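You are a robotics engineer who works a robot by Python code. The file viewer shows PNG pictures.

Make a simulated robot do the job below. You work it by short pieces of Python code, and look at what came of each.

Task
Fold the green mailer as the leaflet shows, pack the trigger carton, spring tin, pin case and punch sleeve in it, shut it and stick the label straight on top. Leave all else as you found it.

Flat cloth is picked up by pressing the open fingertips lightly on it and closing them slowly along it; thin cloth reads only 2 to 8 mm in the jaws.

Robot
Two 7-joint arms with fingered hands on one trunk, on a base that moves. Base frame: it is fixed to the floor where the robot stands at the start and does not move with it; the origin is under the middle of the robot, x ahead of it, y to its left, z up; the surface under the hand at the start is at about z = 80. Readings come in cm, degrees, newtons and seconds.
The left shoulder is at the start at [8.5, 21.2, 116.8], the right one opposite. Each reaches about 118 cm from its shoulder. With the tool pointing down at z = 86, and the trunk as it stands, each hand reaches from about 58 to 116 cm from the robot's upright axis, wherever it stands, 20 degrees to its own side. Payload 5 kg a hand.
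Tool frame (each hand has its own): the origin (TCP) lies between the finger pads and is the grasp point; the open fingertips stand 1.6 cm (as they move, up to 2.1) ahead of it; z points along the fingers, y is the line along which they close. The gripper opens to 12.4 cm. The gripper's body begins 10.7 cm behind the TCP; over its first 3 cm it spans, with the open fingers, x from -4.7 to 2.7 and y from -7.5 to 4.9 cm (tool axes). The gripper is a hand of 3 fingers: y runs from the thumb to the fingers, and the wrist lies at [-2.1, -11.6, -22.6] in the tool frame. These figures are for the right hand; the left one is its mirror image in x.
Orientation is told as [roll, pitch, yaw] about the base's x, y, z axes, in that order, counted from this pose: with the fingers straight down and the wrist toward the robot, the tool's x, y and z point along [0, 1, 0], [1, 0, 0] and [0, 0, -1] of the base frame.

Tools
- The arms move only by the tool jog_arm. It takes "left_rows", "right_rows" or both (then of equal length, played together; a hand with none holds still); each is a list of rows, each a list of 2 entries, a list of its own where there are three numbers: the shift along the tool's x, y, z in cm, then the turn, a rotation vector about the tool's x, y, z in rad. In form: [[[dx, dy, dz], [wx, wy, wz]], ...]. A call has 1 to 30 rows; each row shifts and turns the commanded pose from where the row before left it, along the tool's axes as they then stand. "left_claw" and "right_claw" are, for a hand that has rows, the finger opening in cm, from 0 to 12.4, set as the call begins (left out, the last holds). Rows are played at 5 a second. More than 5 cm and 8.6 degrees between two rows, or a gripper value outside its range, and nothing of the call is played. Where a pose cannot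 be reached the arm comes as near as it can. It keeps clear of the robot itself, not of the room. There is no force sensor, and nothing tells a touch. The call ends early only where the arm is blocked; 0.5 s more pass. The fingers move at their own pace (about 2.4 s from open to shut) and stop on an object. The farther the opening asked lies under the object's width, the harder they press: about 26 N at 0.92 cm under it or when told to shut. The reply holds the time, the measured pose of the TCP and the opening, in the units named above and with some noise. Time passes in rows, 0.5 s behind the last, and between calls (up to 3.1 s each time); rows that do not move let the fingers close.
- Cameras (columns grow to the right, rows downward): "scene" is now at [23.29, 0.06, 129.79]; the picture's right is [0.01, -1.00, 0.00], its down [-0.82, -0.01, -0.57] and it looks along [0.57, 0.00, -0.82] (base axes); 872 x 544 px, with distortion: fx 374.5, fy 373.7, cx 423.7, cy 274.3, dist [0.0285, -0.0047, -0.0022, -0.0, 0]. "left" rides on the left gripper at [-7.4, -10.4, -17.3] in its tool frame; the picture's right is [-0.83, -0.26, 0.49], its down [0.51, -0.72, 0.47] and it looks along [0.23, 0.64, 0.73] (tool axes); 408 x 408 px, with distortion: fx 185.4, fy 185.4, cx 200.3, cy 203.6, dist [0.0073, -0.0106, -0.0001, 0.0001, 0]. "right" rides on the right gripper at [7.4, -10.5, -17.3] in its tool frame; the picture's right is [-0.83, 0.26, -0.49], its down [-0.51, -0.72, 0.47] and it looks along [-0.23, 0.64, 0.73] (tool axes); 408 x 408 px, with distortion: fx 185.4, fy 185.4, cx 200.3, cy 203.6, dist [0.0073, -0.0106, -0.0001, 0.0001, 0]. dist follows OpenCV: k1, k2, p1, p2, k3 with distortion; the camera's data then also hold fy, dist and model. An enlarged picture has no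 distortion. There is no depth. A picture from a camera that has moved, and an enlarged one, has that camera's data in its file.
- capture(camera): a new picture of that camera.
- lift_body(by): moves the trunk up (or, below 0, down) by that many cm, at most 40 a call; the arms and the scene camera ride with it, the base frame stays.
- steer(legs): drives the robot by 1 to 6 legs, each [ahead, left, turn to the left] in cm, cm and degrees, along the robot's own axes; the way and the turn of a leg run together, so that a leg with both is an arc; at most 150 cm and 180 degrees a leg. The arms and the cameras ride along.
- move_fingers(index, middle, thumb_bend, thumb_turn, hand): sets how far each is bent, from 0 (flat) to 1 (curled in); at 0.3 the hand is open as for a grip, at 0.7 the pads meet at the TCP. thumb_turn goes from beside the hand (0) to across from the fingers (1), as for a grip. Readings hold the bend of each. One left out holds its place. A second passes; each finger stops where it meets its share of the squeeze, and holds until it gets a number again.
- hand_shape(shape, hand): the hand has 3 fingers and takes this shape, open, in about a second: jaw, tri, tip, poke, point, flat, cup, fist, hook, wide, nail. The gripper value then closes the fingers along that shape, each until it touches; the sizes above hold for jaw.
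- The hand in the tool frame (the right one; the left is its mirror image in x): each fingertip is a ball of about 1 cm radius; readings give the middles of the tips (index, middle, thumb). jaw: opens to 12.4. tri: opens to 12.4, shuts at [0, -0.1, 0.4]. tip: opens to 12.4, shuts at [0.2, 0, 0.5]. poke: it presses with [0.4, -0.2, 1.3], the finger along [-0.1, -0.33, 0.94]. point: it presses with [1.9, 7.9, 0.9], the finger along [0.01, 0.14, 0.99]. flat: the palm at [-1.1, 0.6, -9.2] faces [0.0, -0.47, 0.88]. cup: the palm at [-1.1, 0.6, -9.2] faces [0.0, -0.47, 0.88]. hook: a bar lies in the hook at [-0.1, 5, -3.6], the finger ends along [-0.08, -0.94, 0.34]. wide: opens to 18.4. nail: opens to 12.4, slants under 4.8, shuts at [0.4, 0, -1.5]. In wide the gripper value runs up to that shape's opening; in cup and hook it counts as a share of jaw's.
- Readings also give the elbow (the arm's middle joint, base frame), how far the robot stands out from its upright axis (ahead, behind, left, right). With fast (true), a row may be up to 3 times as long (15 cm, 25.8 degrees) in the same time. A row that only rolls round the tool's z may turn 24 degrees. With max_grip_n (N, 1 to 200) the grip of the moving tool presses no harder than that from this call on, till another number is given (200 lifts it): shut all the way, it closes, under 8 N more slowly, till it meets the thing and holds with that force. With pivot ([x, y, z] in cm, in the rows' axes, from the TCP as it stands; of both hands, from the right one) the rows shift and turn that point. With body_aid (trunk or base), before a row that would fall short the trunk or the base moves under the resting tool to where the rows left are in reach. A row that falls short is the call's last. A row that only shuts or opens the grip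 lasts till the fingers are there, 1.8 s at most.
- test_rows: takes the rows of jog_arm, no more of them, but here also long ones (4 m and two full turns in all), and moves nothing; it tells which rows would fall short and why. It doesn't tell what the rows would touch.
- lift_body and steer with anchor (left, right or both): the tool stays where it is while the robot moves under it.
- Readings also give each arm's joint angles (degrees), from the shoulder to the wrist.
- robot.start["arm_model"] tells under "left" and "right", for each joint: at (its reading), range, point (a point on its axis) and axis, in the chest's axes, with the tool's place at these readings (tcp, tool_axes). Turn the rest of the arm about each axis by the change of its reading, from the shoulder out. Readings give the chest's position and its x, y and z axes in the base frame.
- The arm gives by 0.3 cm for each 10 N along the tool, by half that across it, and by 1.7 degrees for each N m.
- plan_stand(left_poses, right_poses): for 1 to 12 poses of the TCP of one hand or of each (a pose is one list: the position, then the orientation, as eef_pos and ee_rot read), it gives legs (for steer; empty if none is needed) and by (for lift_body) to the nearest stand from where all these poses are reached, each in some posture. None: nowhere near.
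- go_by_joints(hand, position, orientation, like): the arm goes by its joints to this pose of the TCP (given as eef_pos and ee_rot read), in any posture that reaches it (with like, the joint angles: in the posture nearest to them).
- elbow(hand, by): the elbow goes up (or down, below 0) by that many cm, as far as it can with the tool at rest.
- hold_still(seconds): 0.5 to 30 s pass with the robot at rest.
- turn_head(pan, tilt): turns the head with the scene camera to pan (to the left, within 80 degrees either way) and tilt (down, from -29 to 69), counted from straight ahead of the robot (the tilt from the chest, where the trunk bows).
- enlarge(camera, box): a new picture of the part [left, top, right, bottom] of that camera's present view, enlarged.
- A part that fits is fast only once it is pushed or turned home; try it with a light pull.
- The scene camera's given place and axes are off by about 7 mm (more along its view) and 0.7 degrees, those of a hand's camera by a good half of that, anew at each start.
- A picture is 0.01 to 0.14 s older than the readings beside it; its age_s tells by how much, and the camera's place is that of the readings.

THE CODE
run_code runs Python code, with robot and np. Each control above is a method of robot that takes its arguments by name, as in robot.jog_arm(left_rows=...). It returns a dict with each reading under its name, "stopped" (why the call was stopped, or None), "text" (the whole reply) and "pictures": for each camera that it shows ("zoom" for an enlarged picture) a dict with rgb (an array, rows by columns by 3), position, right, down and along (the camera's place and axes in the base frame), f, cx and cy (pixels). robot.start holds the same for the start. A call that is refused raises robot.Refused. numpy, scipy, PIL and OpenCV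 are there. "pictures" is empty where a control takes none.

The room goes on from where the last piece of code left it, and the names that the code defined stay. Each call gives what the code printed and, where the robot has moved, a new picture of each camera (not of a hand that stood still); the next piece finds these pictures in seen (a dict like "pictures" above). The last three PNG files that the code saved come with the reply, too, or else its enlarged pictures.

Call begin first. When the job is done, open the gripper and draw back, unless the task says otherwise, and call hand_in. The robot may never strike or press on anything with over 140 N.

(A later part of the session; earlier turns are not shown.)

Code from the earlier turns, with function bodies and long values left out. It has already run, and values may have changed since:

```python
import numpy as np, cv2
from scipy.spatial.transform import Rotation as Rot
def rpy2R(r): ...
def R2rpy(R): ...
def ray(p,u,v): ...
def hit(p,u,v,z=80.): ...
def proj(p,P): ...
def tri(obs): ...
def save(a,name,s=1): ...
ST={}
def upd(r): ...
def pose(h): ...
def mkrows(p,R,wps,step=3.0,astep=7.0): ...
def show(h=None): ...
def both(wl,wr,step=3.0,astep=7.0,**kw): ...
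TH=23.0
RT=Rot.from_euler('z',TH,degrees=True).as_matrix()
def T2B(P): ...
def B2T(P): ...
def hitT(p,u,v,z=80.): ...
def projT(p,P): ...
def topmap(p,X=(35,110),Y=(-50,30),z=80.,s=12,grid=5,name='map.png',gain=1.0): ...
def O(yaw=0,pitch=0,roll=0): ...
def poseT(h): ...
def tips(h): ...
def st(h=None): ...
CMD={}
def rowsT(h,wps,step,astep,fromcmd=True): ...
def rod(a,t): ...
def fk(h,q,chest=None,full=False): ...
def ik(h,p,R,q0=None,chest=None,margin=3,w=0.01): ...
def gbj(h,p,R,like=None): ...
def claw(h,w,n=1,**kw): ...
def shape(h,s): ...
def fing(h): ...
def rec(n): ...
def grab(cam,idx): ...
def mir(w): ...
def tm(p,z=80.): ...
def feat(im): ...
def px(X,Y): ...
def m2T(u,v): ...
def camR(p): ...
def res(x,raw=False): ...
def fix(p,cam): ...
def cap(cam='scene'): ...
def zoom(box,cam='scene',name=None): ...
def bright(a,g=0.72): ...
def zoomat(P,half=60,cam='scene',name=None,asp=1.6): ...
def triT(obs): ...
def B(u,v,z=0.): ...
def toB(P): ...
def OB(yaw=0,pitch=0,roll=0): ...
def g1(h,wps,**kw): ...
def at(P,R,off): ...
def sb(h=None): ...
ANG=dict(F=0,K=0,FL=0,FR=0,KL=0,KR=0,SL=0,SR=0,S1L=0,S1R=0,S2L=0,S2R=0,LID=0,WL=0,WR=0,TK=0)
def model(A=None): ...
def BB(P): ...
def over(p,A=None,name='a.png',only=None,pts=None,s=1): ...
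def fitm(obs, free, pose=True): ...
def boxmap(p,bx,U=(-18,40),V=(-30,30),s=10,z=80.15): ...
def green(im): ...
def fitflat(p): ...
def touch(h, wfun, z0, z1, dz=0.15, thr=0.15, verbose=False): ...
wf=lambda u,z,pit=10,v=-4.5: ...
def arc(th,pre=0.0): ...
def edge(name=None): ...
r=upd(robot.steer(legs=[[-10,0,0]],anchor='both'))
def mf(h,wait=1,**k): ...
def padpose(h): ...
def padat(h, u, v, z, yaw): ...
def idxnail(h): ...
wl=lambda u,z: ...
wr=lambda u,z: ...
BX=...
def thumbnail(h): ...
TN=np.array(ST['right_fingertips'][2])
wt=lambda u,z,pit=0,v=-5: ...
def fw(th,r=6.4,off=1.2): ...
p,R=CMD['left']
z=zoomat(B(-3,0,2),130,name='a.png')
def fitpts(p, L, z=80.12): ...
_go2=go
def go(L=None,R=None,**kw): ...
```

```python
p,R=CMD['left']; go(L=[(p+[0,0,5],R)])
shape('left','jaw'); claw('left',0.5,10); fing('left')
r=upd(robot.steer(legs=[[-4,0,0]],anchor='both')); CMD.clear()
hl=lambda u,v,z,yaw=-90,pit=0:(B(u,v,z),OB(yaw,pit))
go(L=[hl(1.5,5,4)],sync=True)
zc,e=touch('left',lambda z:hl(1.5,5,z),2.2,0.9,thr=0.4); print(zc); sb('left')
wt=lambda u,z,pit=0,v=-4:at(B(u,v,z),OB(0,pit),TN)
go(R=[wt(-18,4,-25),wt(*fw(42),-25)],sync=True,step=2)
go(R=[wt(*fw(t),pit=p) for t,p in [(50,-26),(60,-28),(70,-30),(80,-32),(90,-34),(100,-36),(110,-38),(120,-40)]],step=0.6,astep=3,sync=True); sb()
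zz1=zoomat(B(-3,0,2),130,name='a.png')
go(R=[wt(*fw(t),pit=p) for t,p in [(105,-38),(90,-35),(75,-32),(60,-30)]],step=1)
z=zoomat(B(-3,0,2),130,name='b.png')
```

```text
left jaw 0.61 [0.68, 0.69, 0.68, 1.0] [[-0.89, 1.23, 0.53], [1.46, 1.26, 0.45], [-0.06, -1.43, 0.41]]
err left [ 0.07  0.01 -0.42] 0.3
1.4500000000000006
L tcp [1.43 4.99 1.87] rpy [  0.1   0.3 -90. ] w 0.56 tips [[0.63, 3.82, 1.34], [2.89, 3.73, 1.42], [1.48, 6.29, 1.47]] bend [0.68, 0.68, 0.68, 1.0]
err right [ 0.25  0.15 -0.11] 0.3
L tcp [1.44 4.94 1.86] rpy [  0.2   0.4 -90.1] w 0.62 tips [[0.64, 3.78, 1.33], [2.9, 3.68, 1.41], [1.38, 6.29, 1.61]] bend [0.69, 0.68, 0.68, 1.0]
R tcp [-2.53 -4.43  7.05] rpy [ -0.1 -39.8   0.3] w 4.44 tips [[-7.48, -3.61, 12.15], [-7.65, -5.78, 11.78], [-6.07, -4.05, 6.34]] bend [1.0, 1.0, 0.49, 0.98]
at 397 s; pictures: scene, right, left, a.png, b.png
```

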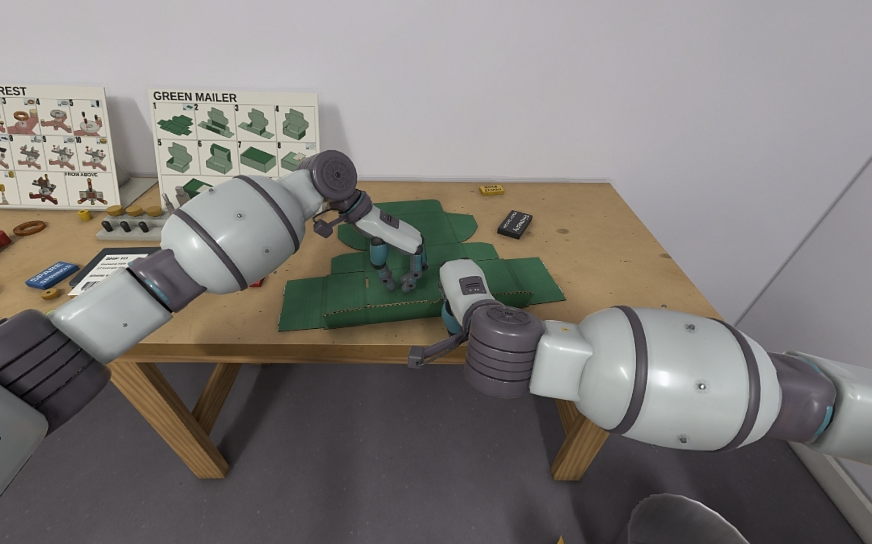

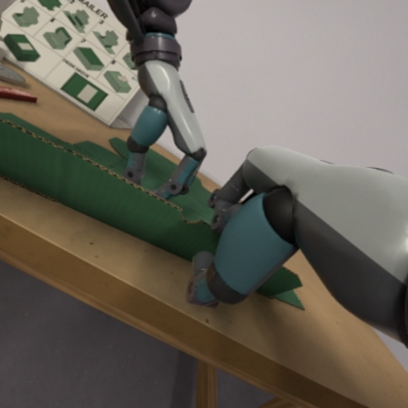

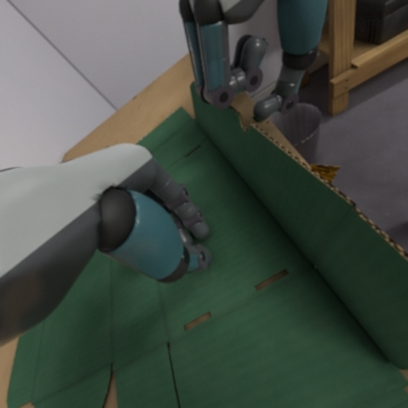

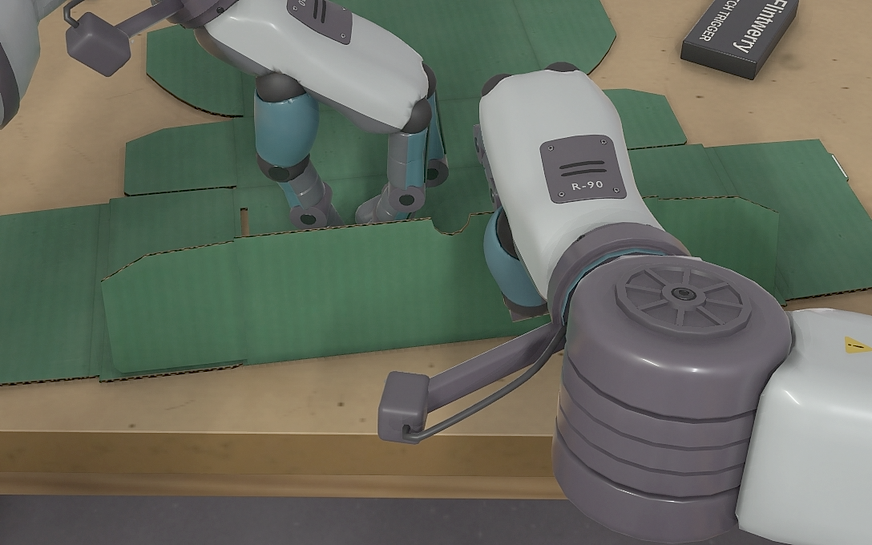

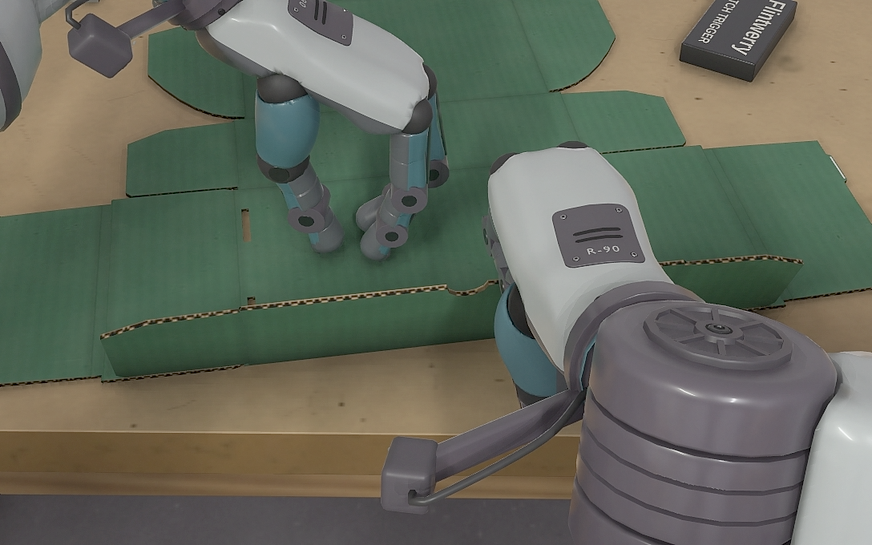

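```python
ANG['F']=110
fitm([(zz1,'KL',1,125,194),(zz1,'KR',1,687,145),(zz1,'S2R',2,819,139),(zz1,'SL',2,109,198),(zz1,'SL',1,100,379),(zz1,'F',1,234,239)],['F'])
ANG['F']=70
fitm([(z,'KL',1,127,196),(z,'KR',1,686,146),(z,'S2R',2,816,141),(z,'SL',2,111,200),(z,'SL',1,101,379),(z,'F',1,241,308)],['F'])
over(z,name='a.png')
```

```text
c [ 56.29 -21.18] a 9.4 {'F': np.float64(106.2)} res [-1.  1.  2. -2.  0. -0.  1.  0. -1. -1. -0.  0.]
c [ 56.3  -21.19] a 9.52 {'F': np.float64(68.2)} res [-2.  1.  2. -2.  1. -1.  1. -0.  1.  0. -1.  0.]
at 397 s; pictures: a.png
```

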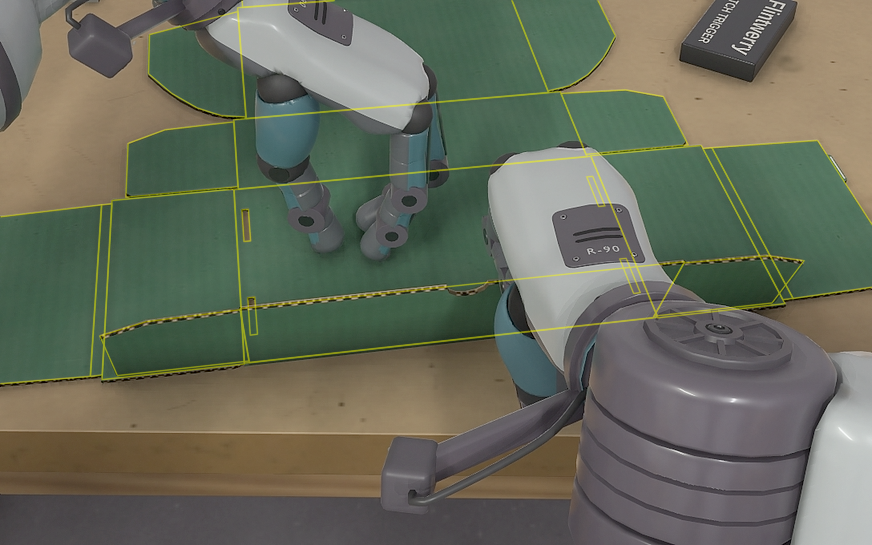

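```python
p,R=CMD['left']; go(L=[(p+[0,0,6],R)])
def holdpose(h):
    shape(h,'jaw'); claw(h,12.4,6); mf(h,wait=2,index=0.17,middle=0.125,thumb_bend=1.0,thumb_turn=1.0)
holdpose('left')
def fmid(h): T=np.array(ST[h+'_fingertips']); return (T[0]+T[1])/2
HL=fmid('left')
hl=lambda u,v,z,yaw=-90,pit=-3:at(B(u,v,z),OB(yaw,pit),HL)
go(L=[hl(2.5,-2.5,7),hl(2.5,-2.5,3)],sync=True); sb('left')
```

```text
left fingers 5.19 [0.17, 0.12, 1.0, 0.37] [[-1.07, 9.4, -0.67], [1.62, 10.93, -0.69], [-3.63, 4.03, -3.77]]
L tcp [2.25 7.51 1.8 ] rpy [ -0.2  -2.7 -90. ] w 5.74 tips [[1.18, -1.85, 2.92], [3.86, -3.38, 3.0], [-1.93, 3.18, 7.13]] bend [0.17, 0.12, 1.0, 0.29]
at 406 s; pictures: scene, left
```

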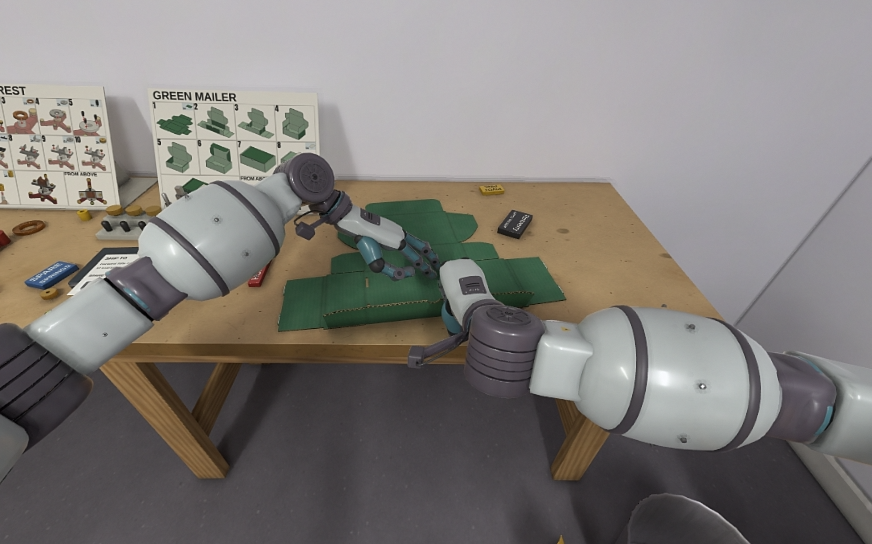

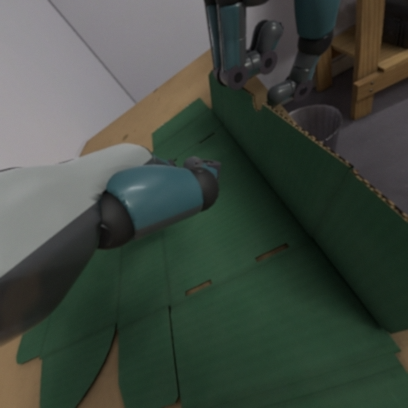

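```python
go(L=[hl(4.6,-2.5,3)])
zc,e=touch('left',lambda z:hl(4.6,-2.5,z),1.7,0.5,thr=0.4); print(zc); sb('left')
wt=lambda u,z,pit=0,v=-3.5:at(B(u,v,z),OB(0,pit),TN)
go(R=[wt(*fw(60),-28)],sync=True,step=2)
go(R=[wt(*fw(t),pit=p) for t,p in [(70,-30),(80,-32),(90,-34),(100,-36),(110,-37),(120,-38),(128,-38)]],step=0.6,astep=3,sync=True); sb()
zz1=zoomat(B(-3,0,2),130); over(zz1,{'F':128},'a.png')
```

```text
err left [-0.23  0.25 -0.  ] 0.2
err left [-0.05  0.2  -0.27] 0.6
err left [-0.06  0.2  -0.6 ] 1.3
0.5000000000000002
L tcp [ 4.35  7.41 -0.11] rpy [ -0.1  -4.3 -89.9] w 5.73 tips [[3.22, -1.74, 1.13], [5.89, -3.44, 1.4], [-0.08, 3.23, 5.29]] bend [0.18, 0.12, 1.0, 0.29]
err right [ 0.15  0.14 -0.25] 0.1
L tcp [ 4.28  7.52 -0.33] rpy [  0.1  -4.  -89.8] w 5.55 tips [[2.51, -1.99, 1.2], [5.91, -3.52, 1.06], [-0.16, 3.31, 5.03]] bend [0.16, 0.11, 1.0, 0.29]
R tcp [-1.58 -3.92  6.71] rpy [ -0.  -38.1  -0. ] w 4.43 tips [[-6.37, -3.08, 11.95], [-6.56, -5.25, 11.59], [-5.14, -3.67, 6.12]] bend [1.0, 1.0, 0.49, 0.98]
at 417 s; pictures: scene, right, left, a.png
```

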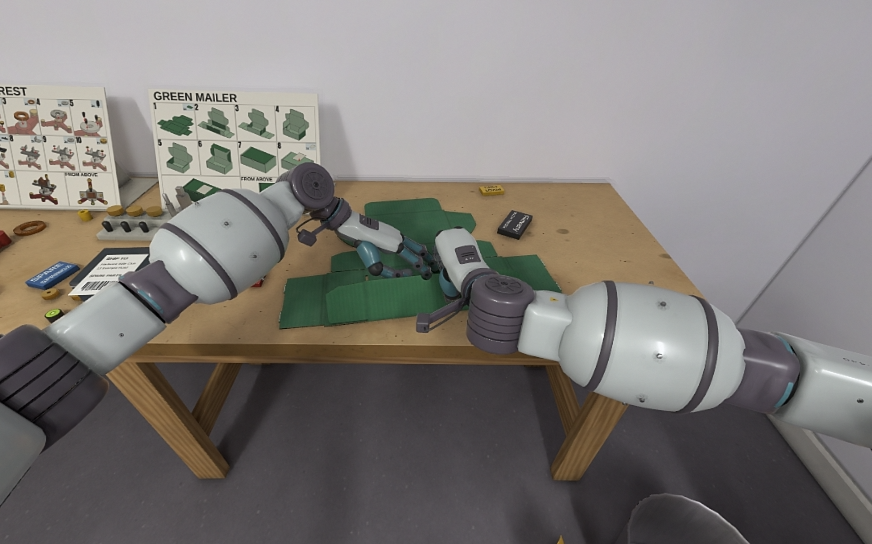

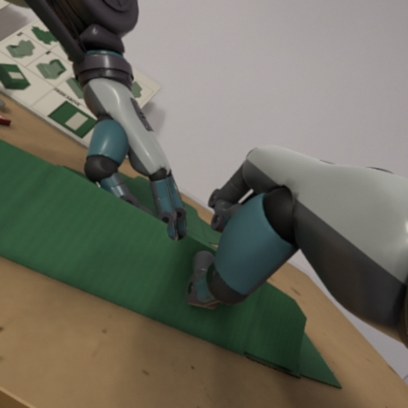

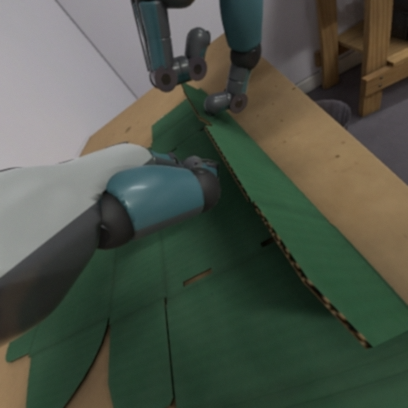

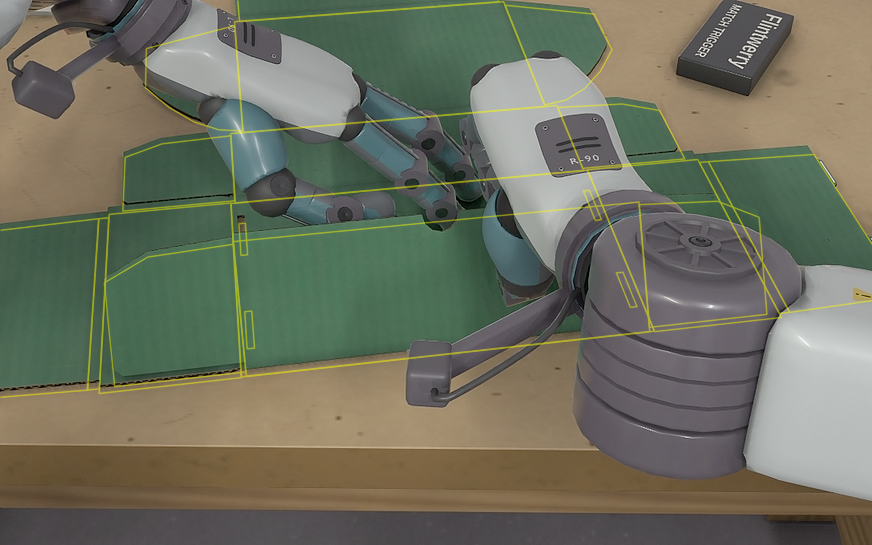

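```python
go(R=[wt(*fw(t),pit=p) for t,p in [(115,-38),(100,-35),(85,-32),(70,-30)]]+[wt(-13,14,-20),(B(0,-30,18),OB(10))],step=1.5)
p,R=CMD['left']; go(L=[(p+[0,0,12],R),(B(0,30,18),OB(-50))])
z=zoomat(B(3,0,2),150); over(z,{'F':90},'a.png')
```

```text
at 428 s; pictures: scene, right, left, a.png
```

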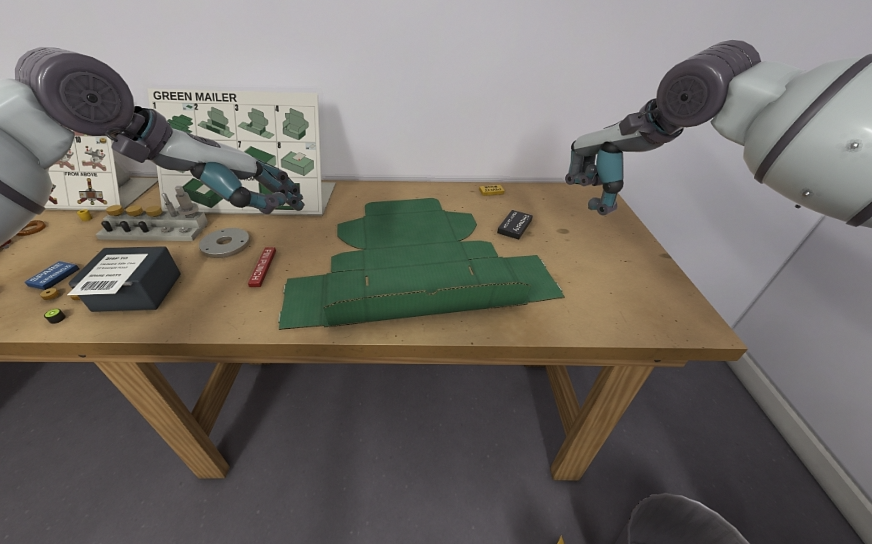

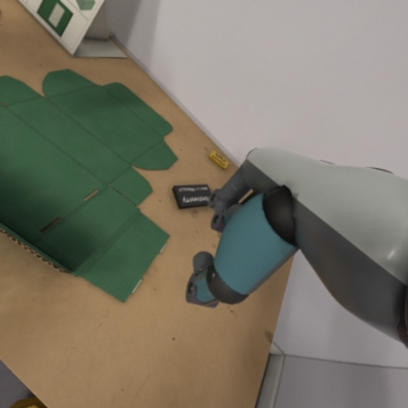

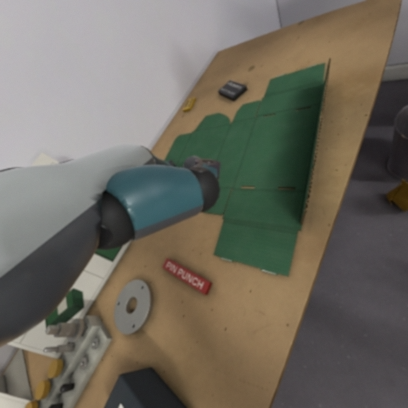

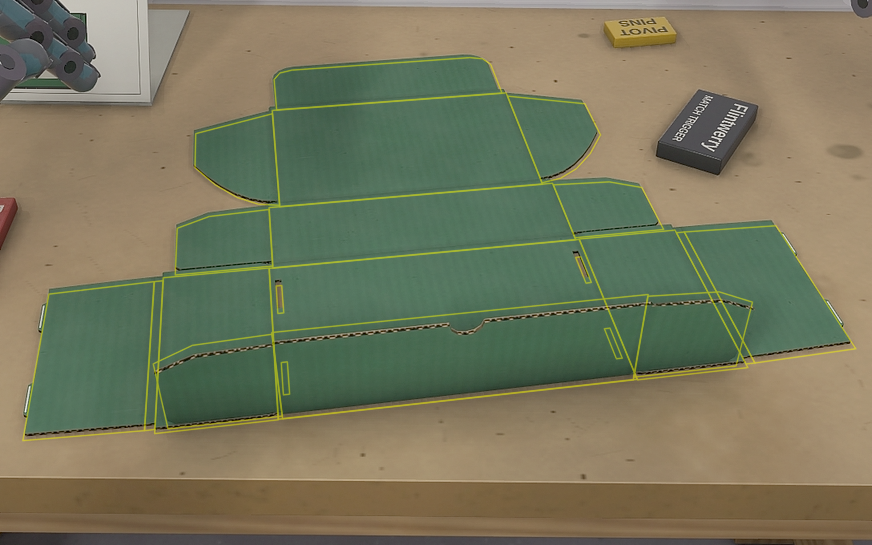

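```python
fitm([(z,'KL',1,175,269),(z,'KR',1,661,224),(z,'S2R',2,772,221),(z,'S2R',1,853,343),(z,'S2L',2,49,289),(z,'S2L',1,25,434),(z,'F',1,274,343),(z,'F',2,648,304)],['F'])
import pickle
def where(): print('robot',B2T([*ST['robot x, y, heading'][:2],0])[:2],ST['robot x, y, heading'][2]-TH,'cam',B2T(cap()['position']))
where()
```

```text
c [ 56.87 -21.1 ] a 9.57 {'F': np.float64(79.8)} res [ 0.  1. -0.  1.  1. -0. -1. -1.  0. -0. -1. -0. -2. -1.  3. -1.]
robot [-25.89 -20.94] 0.1999999999999993 cam [ -1.53 -21.05 132.95]
at 428 s; pictures: none, as the robot has not moved
```

```python
go(L=[hl(5.2,-2.5,14),hl(5.2,-2.5,3)],R=[wt(-14,16,-20,-8),wt(-14,7,-28)],sync=True)
zc,e=touch('left',lambda z:hl(5.2,-2.5,z),1.6,0.5,thr=0.4); print(zc); sb('left')
go(R=[wt(*fw(70),-30)],sync=True,step=2)
go(R=[wt(*fw(t),pit=p) for t,p in [(80,-32),(90,-34),(100,-36),(110,-36),(120,-36),(128,-36),(135,-36)]],step=0.6,astep=3,sync=True); sb()
zz1=zoomat(B(-3,0,2),130); over(zz1,{'F':135},'a.png')
go(R=[wt(*fw(t),pit=p) for t,p in [(120,-36),(100,-35),(85,-32),(72,-30)]],step=1)
z=zoomat(B(-3,0,2),130); over(z,{'F':90},'b.png')
```

```text
err left [ 0.01 -0.2  -0.3 ] 1.2
err left [ 0.12  0.01 -0.3 ] 1.6
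0.40000000000000036
L tcp [ 4.8   7.63 -0.51] rpy [  0.2  -4.5 -90.6] w 5.88 tips [[3.52, -2.08, 1.24], [6.21, -3.29, 0.99], [0.3, 3.5, 4.91]] bend [0.14, 0.12, 1.0, 0.29]
L tcp [ 4.78  7.71 -0.61] rpy [  0.2  -4.1 -90.4] w 5.8 tips [[3.29, -2.15, 1.2], [6.26, -3.42, 0.96], [0.29, 3.52, 4.77]] bend [0.13, 0.11, 1.0, 0.29]
R tcp [-0.75 -3.78  6.08] rpy [ -0.2 -36.2  -0.1] w 4.38 tips [[-5.36, -2.92, 11.48], [-5.57, -5.09, 11.12], [-4.26, -3.42, 5.6]] bend [1.0, 1.0, 0.5, 0.98]
at 443 s; pictures: scene, right, left, a.png, b.png
```

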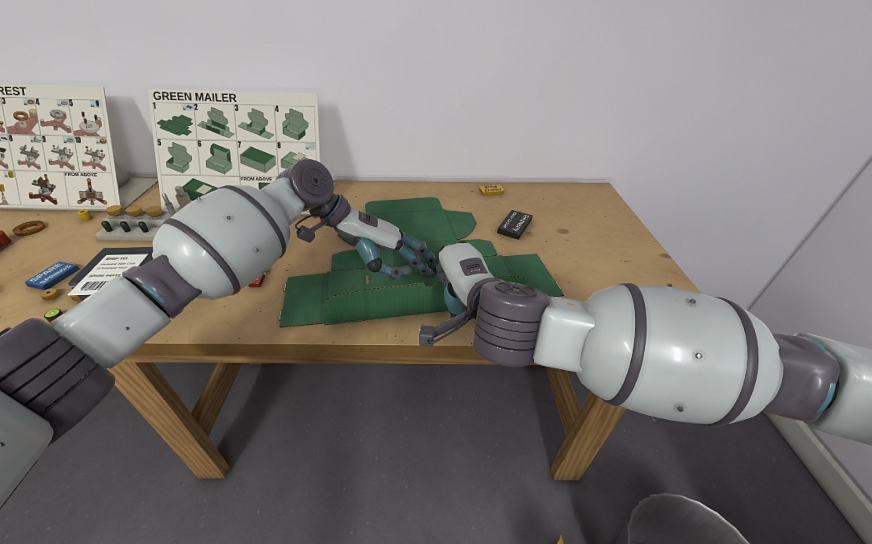

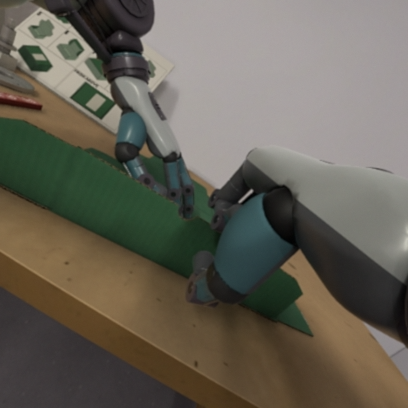

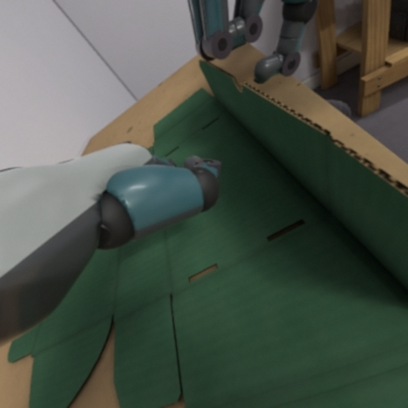

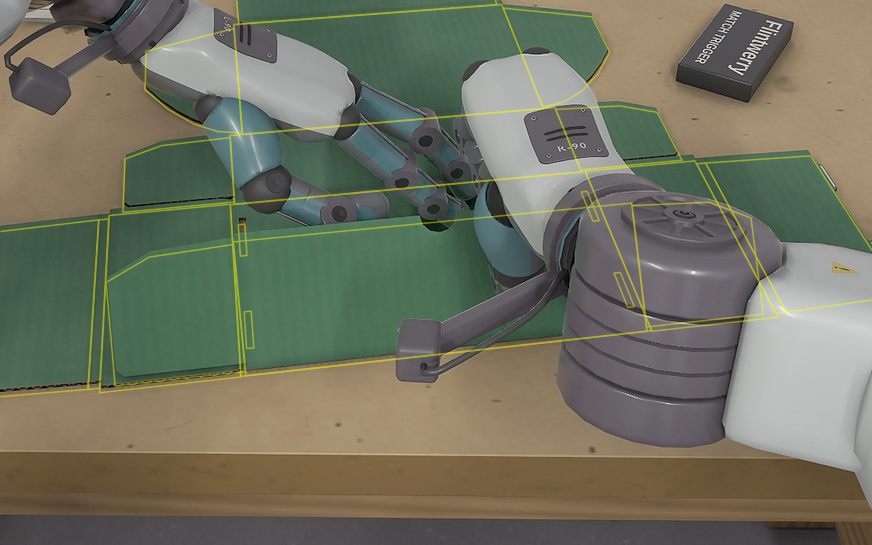

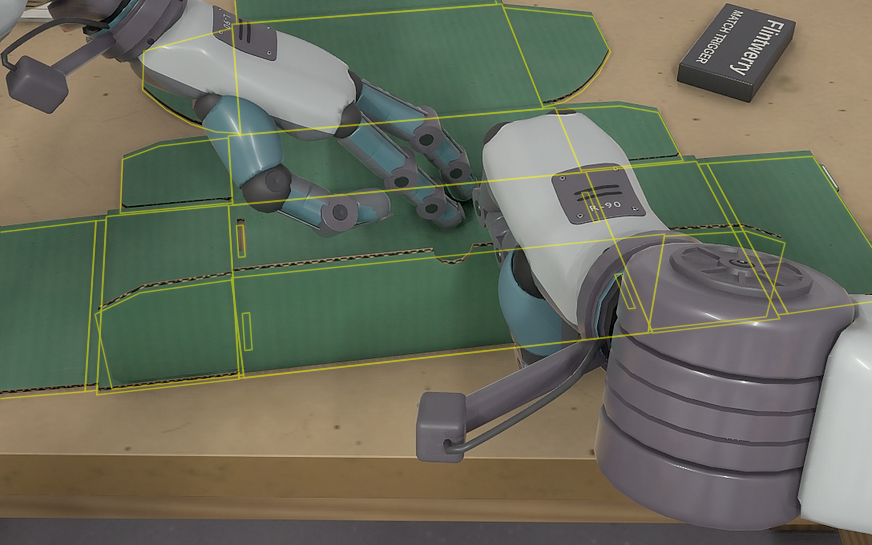

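```python
go(R=[wt(-13,14,-20),(B(0,-32,18),OB(0))],step=2)
p,R=CMD['left']; go(L=[(p+[0,0,13],R),(B(-5,22,20),OB(-20))])
def Rv(d): # rotate about box v axis so that +u goes up (back wall raising)
    a=np.radians(BX['a']); return Rot.from_rotvec(-np.radians(d)*np.array([-np.sin(a),np.cos(a),0])).as_matrix()
def Ru(d):
    a=np.radians(BX['a']); return Rot.from_rotvec(np.radians(d)*np.array([np.cos(a),np.sin(a),0])).as_matrix()
FT=np.array([-0.35,3.0,0.45])
def kw(th,r=11,v=-10.5,phi=None,pit=60,off=1.2,dn=0):
    t=np.radians(th); P=B(7.8+r*np.cos(t)+off*np.sin(t),v,0.1+r*np.sin(t)-off*np.cos(t))
    return at(P,Ru(-dn)@Rv(th if phi is None else phi)@OB(-90,pit),FT)
def chestnow(dx=0,dy=0,dz=0): return (B2T(ST['chest position'])+[dx,dy,dz],RT.T@np.array(ST['chest axes']).T)
for dx in (0,10):
  for q0 in (ST['right_joint angles'],[90,50,-50,110,-130,80,-30]):
    q=q0; print('dx',dx)
    for th,phi,pit,dn in [(12,0,60,0),(30,20,70,0),(60,45,80,10),(90,70,85,20),(128,90,90,30)]:
        q,e=ik('right',*kw(th,phi=phi,pit=pit,dn=dn),q,chestnow(dx)); print(th,q.round(0),round(e,2))
z=zoomat(B(3,0,2),150); over(z,{'F':90},'a.png')
```

```text
dx 0
12 [113.   3. -57.   9.  79. -85.  84.] 2.33
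30 [100.  19. -49.  43.  84. -75.  87.] 0.0
60 [ 90.  29. -44.  69.  83. -61.  77.] 0.0
90 [ 81.  36. -39.  83.  85. -51.  56.] 0.0
128 [ 72.  40. -34.  90.  92. -50.  30.] 0.0
dx 0
12 [113.   3. -65.   9. -93.  84. -96.] 2.34
30 [103.  20. -57.  43. -89.  72. -93.] 0.0
60 [  93.   32.  -51.   68.  -91.   57. -102.] 0.0
90 [  84.   39.  -46.   83.  -90.   46. -124.] 0.0
128 [  76.   43.  -41.   90.  -84.   45. -151.] 0.0
dx 10
12 [107.  24. -72.  53.  94. -84. 107.] 0.0
30 [ 99.  35. -65.  73.  94. -66. 102.] 0.0
60 [ 92.  45. -60.  90.  89. -49.  90.] 0.0
90 [ 84.  52. -57. 101.  88. -36.  69.] 0.0
128 [ 75.  57. -51. 107.  98. -33.  37.] 0.0
dx 10
12 [  97.   19.  -48.   53. -107.   94.  -74.] 0.0
30 [  86.   27.  -39.   73. -104.   80.  -79.] 0.0
60 [  77.   34.  -33.   90. -105.   66.  -93.] 0.0
90 [  68.   39.  -29.  101. -103.   54. -115.] 0.0
128 [  61.   46.  -28.  107.  -94.   48. -142.] 0.0
at 452 s; pictures: scene, right, left, a.png
```

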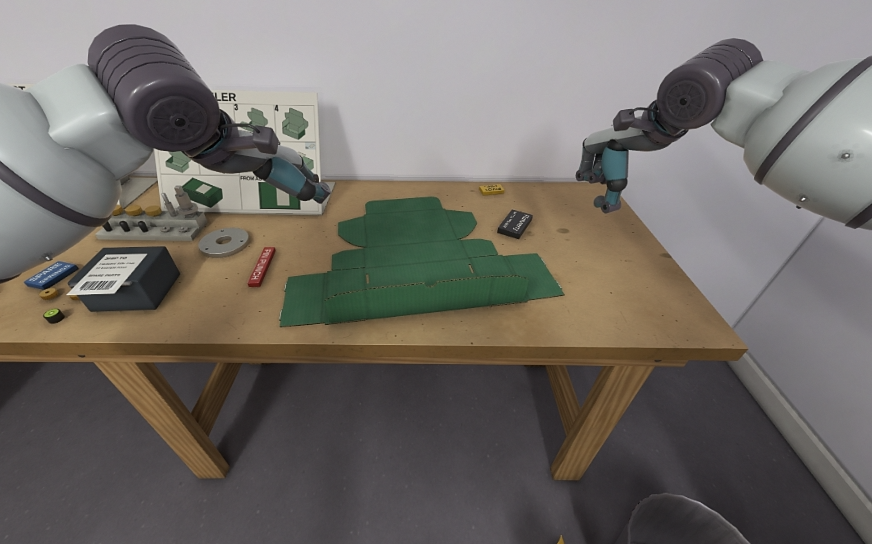

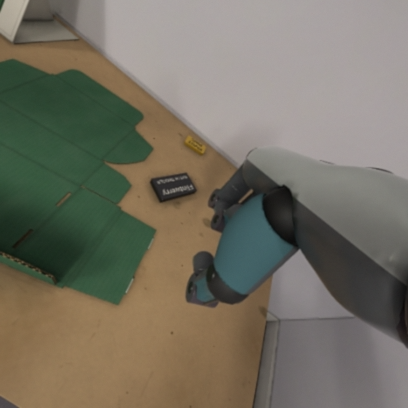

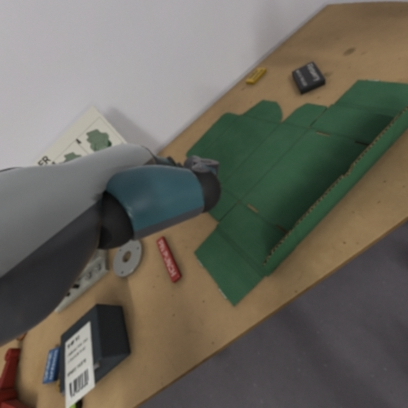

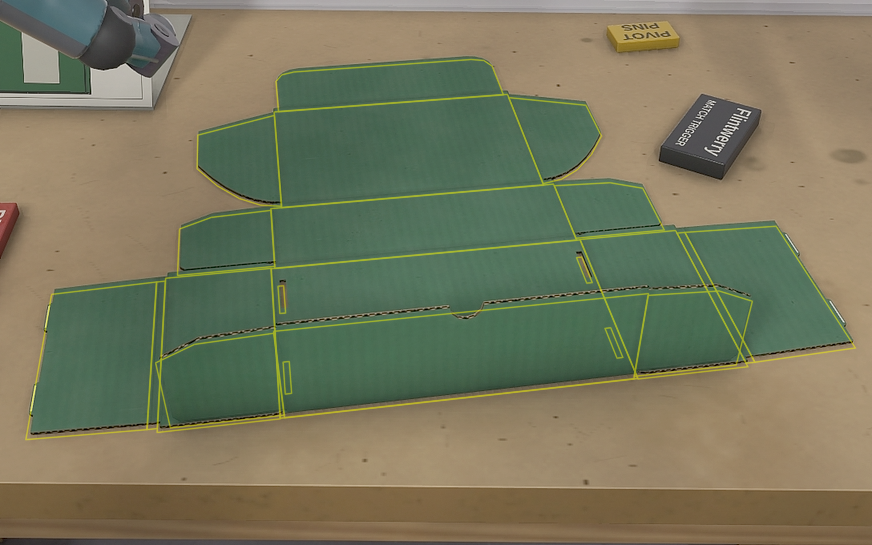

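```python
ANG['F']=90
fitm([(z,'KL',1,178,268),(z,'KR',1,662,224),(z,'S2R',2,773,221),(z,'S2R',1,853,342),(z,'S2L',2,53,289),(z,'S2L',1,30,433),(z,'F',1,275,325),(z,'F',2,647,287)],['F'])
r=upd(robot.steer(legs=[[11,0,0]],anchor='both')); CMD.clear()
upd(robot.turn_head(pan=0,tilt=42)); where()
shape('left','jaw'); shape('right','jaw')
go(L=[(B(-7.8,0.5,16),OB(0))],R=[(B(8,-36,20),OB(-45,30))],left_claw=4,right_claw=5,step=2)
go(R=[(B(18.5,-27,12),OB(-90,60))],L=[(B(-7.8,0.5,11),OB(0))],sync=True)
fing('left');fing('right'); st()
```

```text
c [ 57.5  -21.11] a 9.67 {'F': np.float64(89.5)} res [ 1.  2.  0.  0.  1. -0. -1. -1.  0. -0. -1. -1. -0. -0.  0.  0.]
robot [-14.94 -21.06] 0.3000000000000007 cam [  9.25 -21.03 133.01]
left jaw 3.97 [0.57, 0.57, 0.57, 1.0] [[-0.77, 3.0, 0.52], [1.49, 2.98, 0.5], [0.04, -2.98, 0.34]]
right jaw 4.95 [0.54, 0.54, 0.54, 1.0] [[0.87, 3.51, 0.51], [-1.54, 3.37, 0.58], [0.0, -3.48, 0.42]]
L [ 49.8  -22.08  91.07] rpy [ 0.1 -0.2  9.7] w 3.97 tips [[52.89, -22.34, 90.56], [52.49, -20.11, 90.58], [46.86, -22.55, 90.72]] J [109.8, 31.1, -82.5, 123.8, 44.9, -102.0, 94.6]
R [ 80.29 -44.5   92.01] rpy [ -0.1  60.3 -80.2] w 4.95 tips [[81.36, -45.63, 88.71], [78.97, -45.91, 88.8], [79.93, -42.44, 94.82]] J [110.7, 29.6, -65.7, 42.2, 93.0, -94.7, 92.3]
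at 463 s; pictures: scene, right, left
```

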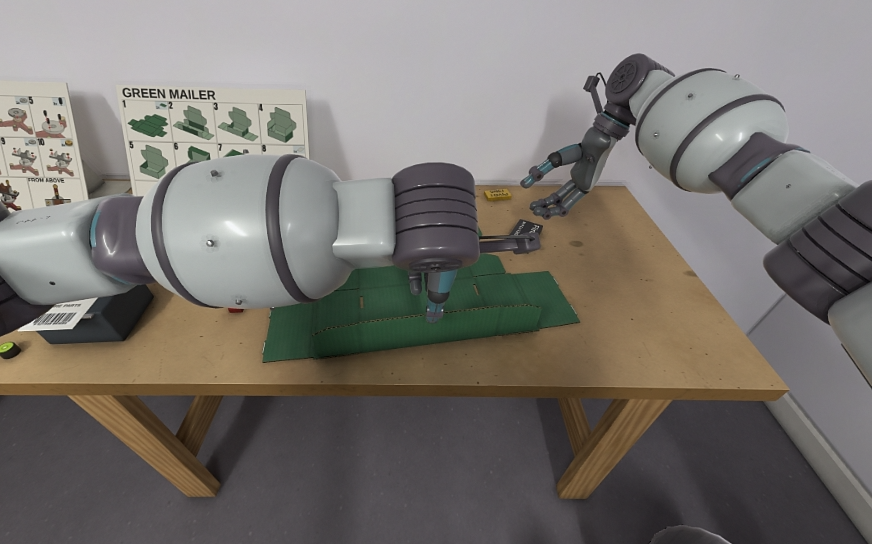

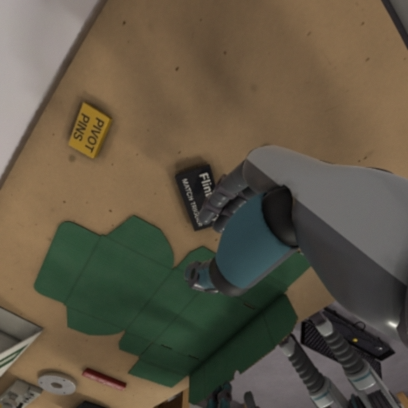

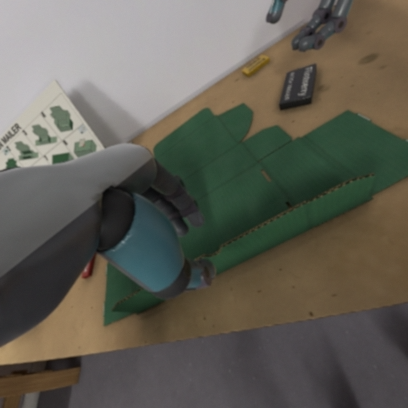

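```python
go(L=[(B(-7.8,-0.2,5.0),OB(0))],sync=True,step=1.5)
claw('left',0,6,max_grip_n=15); fing('left')
Lw=[]
for h in (2,4,6,8,10,13):
    t=np.arcsin(h/45.); Lw.append((B(-7.8+45*(1-np.cos(t))*0.7+5*np.sin(t),-0.2,h+5*np.cos(t)),OB(0,np.degrees(t)*0.5)))
go(L=Lw,step=1); sb('left')
z=zoomat(B(18,-12,3),100,'left','a.png'); z2=zoomat(B(18,-12,3),100,'right','b.png'); z3=zoomat(B(18,-15,3),90,name='c.png')
```

```text
left jaw 0.02 [0.71, 0.71, 0.68, 1.0] [[-0.79, 0.52, 0.47], [1.41, 0.61, 0.37], [-0.08, -1.31, 0.29]]
L tcp [-4.99 -0.11 17.81] rpy [ 0.   9.  -0.1] w 0.02 tips [[-4.55, -0.9, 17.26], [-4.49, 1.38, 17.21], [-6.32, -0.19, 17.73]] bend [0.71, 0.71, 0.68, 1.0]
at 472 s; pictures: scene, left, a.png, b.png, c.png
```

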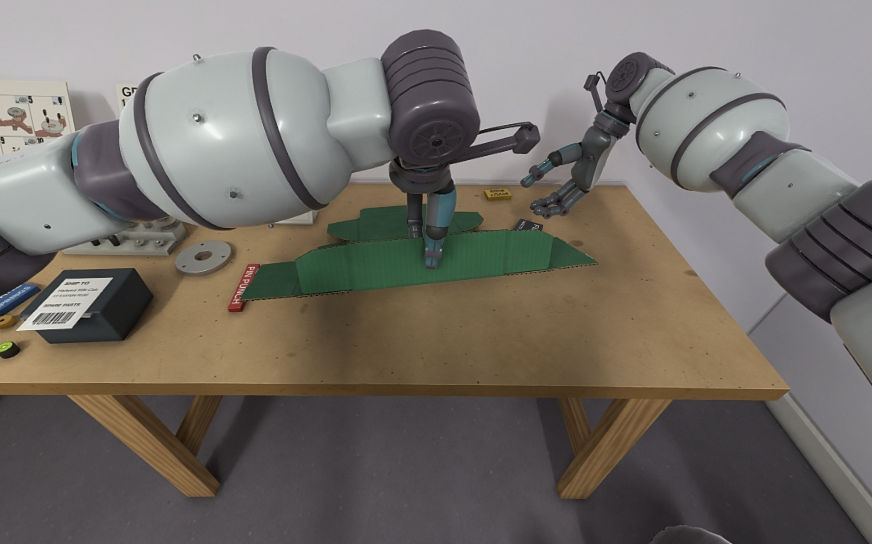

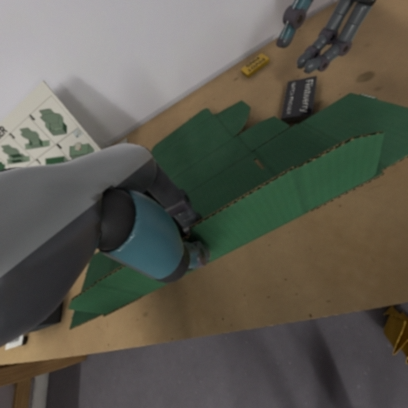

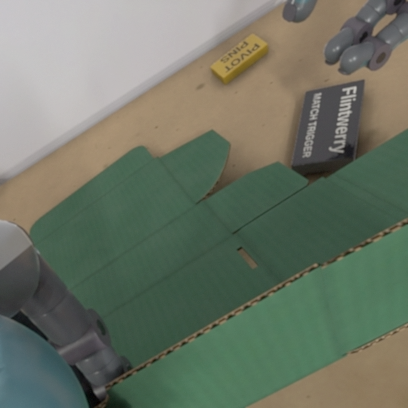

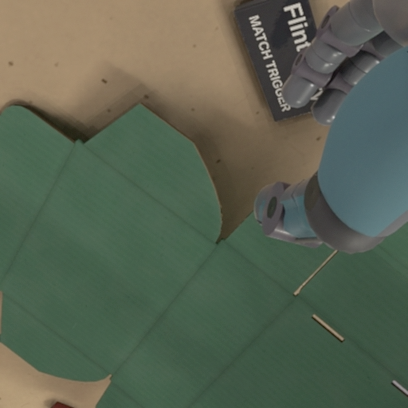

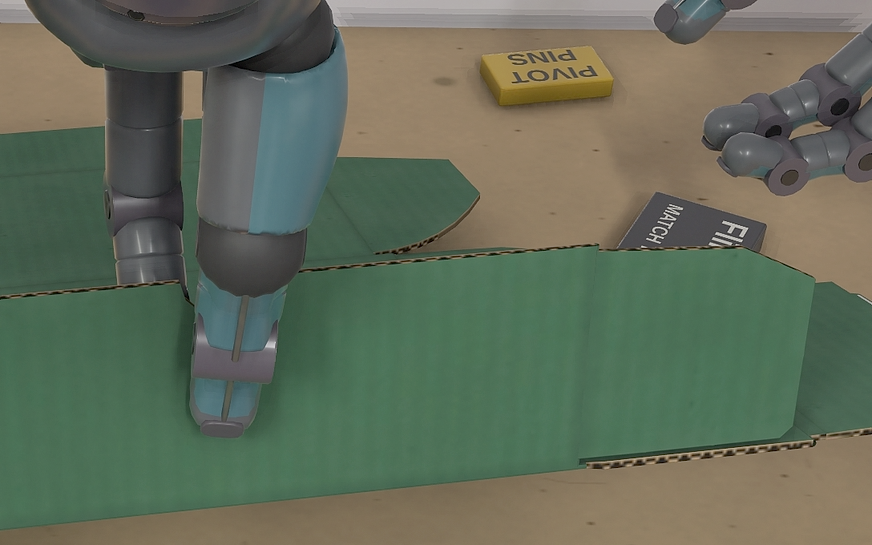

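```python
def tb(obs):
    X,e=triT(obs); print(toB(X),e); return toB(X)
tb([(z,213,130),(z2,140,103),(z3,449,160)])
tb([(z,230,143),(z2,195,145),(z3,479,194)])
tb([(z,199,202),(z2,219,242)])
tb([(z,237,232),(z2,295,294)])
print('carton'); 
tb([(z,306,93),(z2,235,7)]); tb([(z,292,166),(z2,277,121)]); print(toB(hitT(z2,277,121,82.2)),toB(hitT(z2,235,7,82.2)))
```

```text
[ 27.33 -17.99   2.9 ] [0.04, 0.03, 0.07]
[ 22.02 -17.88   4.45] [0.07, 0.12, 0.1]
[ 15.87 -11.57   6.09] [0.06, 0.06]
[  8.55 -12.31   8.3 ] [0.05, 0.05]
carton
[ 24.98 -28.46   1.33] [0.13, 0.13]
[ 16.84 -21.91   1.66] [0.11, 0.11]
[ 16.95 -22.28   2.2 ] [ 24.93 -28.81   2.2 ]
at 472 s; pictures: none, as the robot has not moved
```

```python
FT=fmid('right'); print(FT)
kr=lambda u,v,z,pit=60:at(B(u,v,z),OB(-90,pit),FT)
go(R=[kr(18.5,-21,6)],sync=True,step=2); go(R=[kr(18.5,-20,3.9)],sync=True,step=1)
go(R=[kr(18.5,-17.5,3.65),kr(18.5,-15,3.45),kr(18.5,-12.5,2.7),kr(18.5,-10.2,2.3)],step=0.8,sync=True); sb('right')
z=zoomat(B(18,-12,3),80,'left','a.png')
```

```text
[-0.34  3.44  0.54]
R tcp [18.78 -8.8   5.58] rpy [ -0.1  60.1 -90.3] w 4.95 tips [[19.64, -10.11, 2.28], [17.23, -9.98, 2.37], [18.79, -6.71, 8.39]] bend [0.54, 0.54, 0.54, 1.0]
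at 479 s; pictures: scene, right, a.png
```

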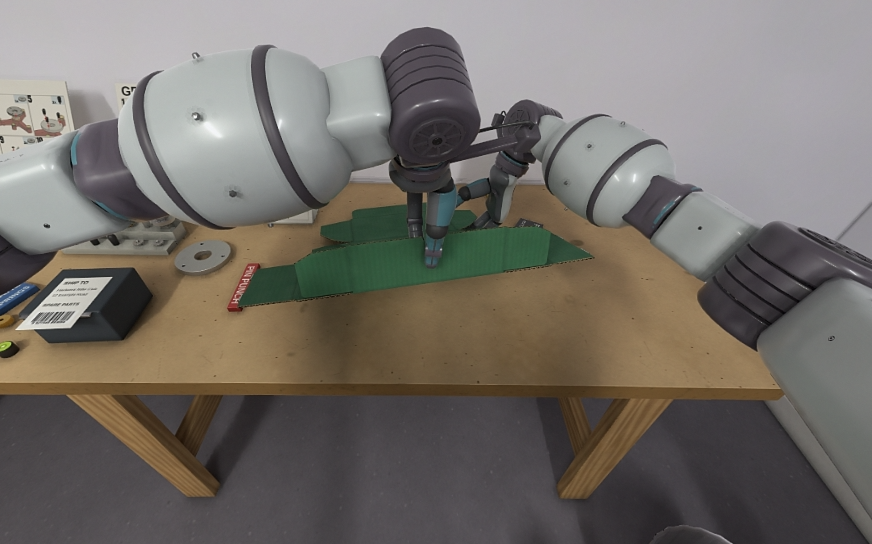

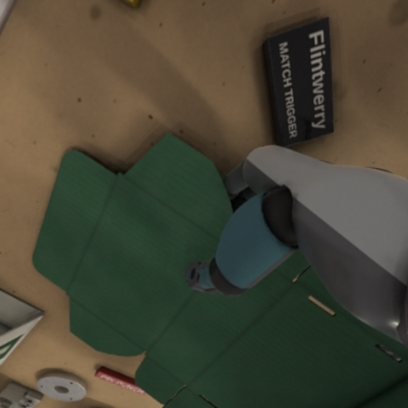

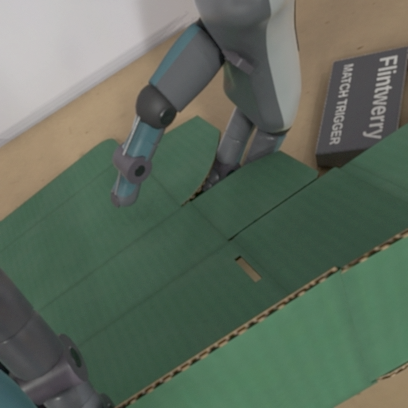

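```python
go(R=[kr(18.5,-10.2,2.0,66)],step=0.8,astep=3)
go(L=Lw[::-1][1:]+[(B(-7.8,-0.2,5.1),OB(0))],step=1); sb()
claw('left',4,5)
go(L=[(B(-7.8,0,13),OB(0)),(B(-10,25,18),OB(-20))],step=2)
z=zoomat(B(5,0,2),170); over(z,name='a.png')
```

```text
L tcp [-7.82 -0.07  5.06] rpy [0.2 0.3 0.1] w 0.02 tips [[-7.24, -0.93, 4.56], [-7.35, 1.39, 4.62], [-9.09, -0.21, 4.71]] bend [0.7, 0.71, 0.69, 1.0]
R tcp [18.88 -9.33  5.42] rpy [  0.4  65.8 -89.7] w 5.0 tips [[19.82, -10.28, 2.1], [17.24, -10.21, 2.04], [18.9, -7.52, 8.54]] bend [0.54, 0.54, 0.54, 1.0]
at 491 s; pictures: scene, right, left, a.png
```

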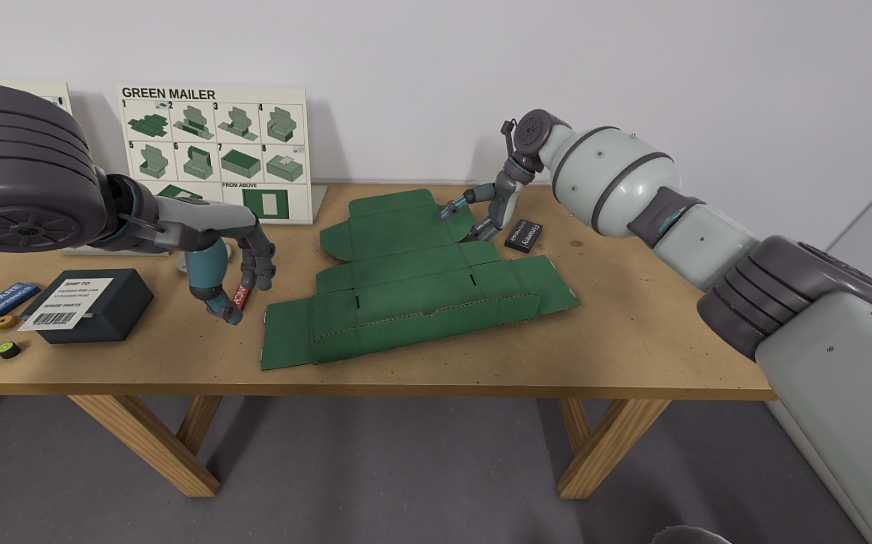

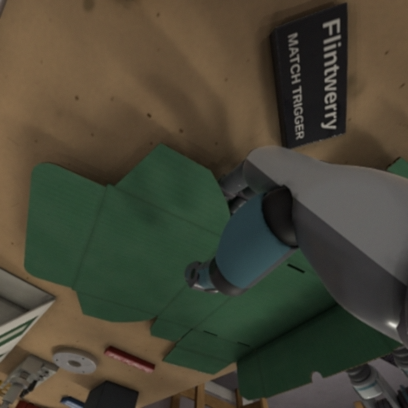

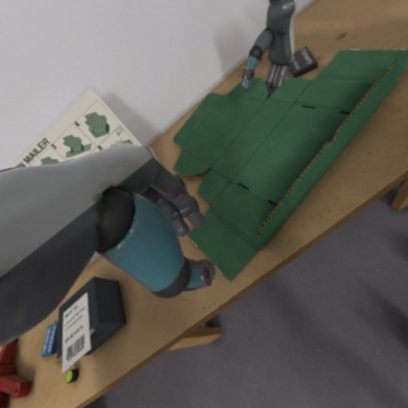

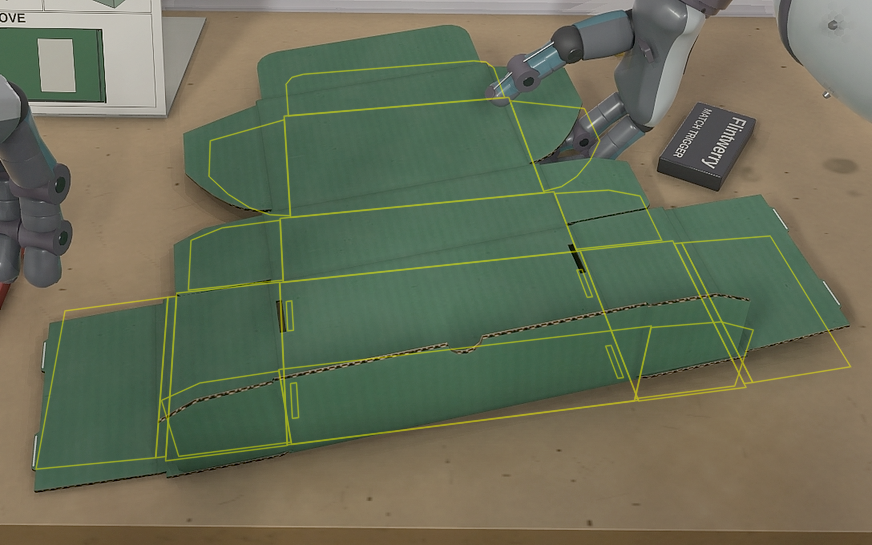

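```python
padpose('left'); HL=fmid('left')
hl=lambda u,v,z,yaw=3,pit=2:at(B(u,v,z),OB(yaw,pit),HL)
go(L=[hl(0.3,5,16),hl(0.3,-3,14),hl(0.3,-3,4)],sync=True,step=2.5)
go(L=[hl(0.3,-3,2)],step=0.7,sync=True)
zc,e=touch('left',lambda z:hl(0.3,-3,z),1.7,0.4,thr=0.4); print(zc); sb()
z=zoomat(B(5,-8,2),150); over(z,name='a.png')
```

```text
left fingers 16.1 [0.19, 0.14, 0.24, 0.97] [[-1.05, 9.06, -0.48], [1.61, 10.43, -0.42], [-0.09, -8.47, -0.22]]
err left [-0.13 -0.12 -0.15] 1.0
err left [-0.22 -0.07 -0.24] 1.0
err left [ 0.   -0.1  -0.16] 1.1
err left [-0.02 -0.09 -0.27] 1.3
err left [-0.14 -0.05 -0.34] 1.6
0.3500000000000002
L tcp [-9.28 -3.77  0.58] rpy [-0.1  0.4  3.2] w 16.01 tips [[-0.17, -4.37, 1.02], [1.2, -1.67, 0.9], [-17.64, -4.36, 0.88]] bend [0.19, 0.14, 0.21, 0.97]
R tcp [18.67 -9.34  5.46] rpy [  0.7  65.7 -89.5] w 5.03 tips [[19.59, -10.32, 2.06], [17.05, -10.41, 2.14], [18.69, -7.53, 8.58]] bend [0.54, 0.54, 0.54, 1.0]
at 508 s; pictures: scene, left, a.png
```

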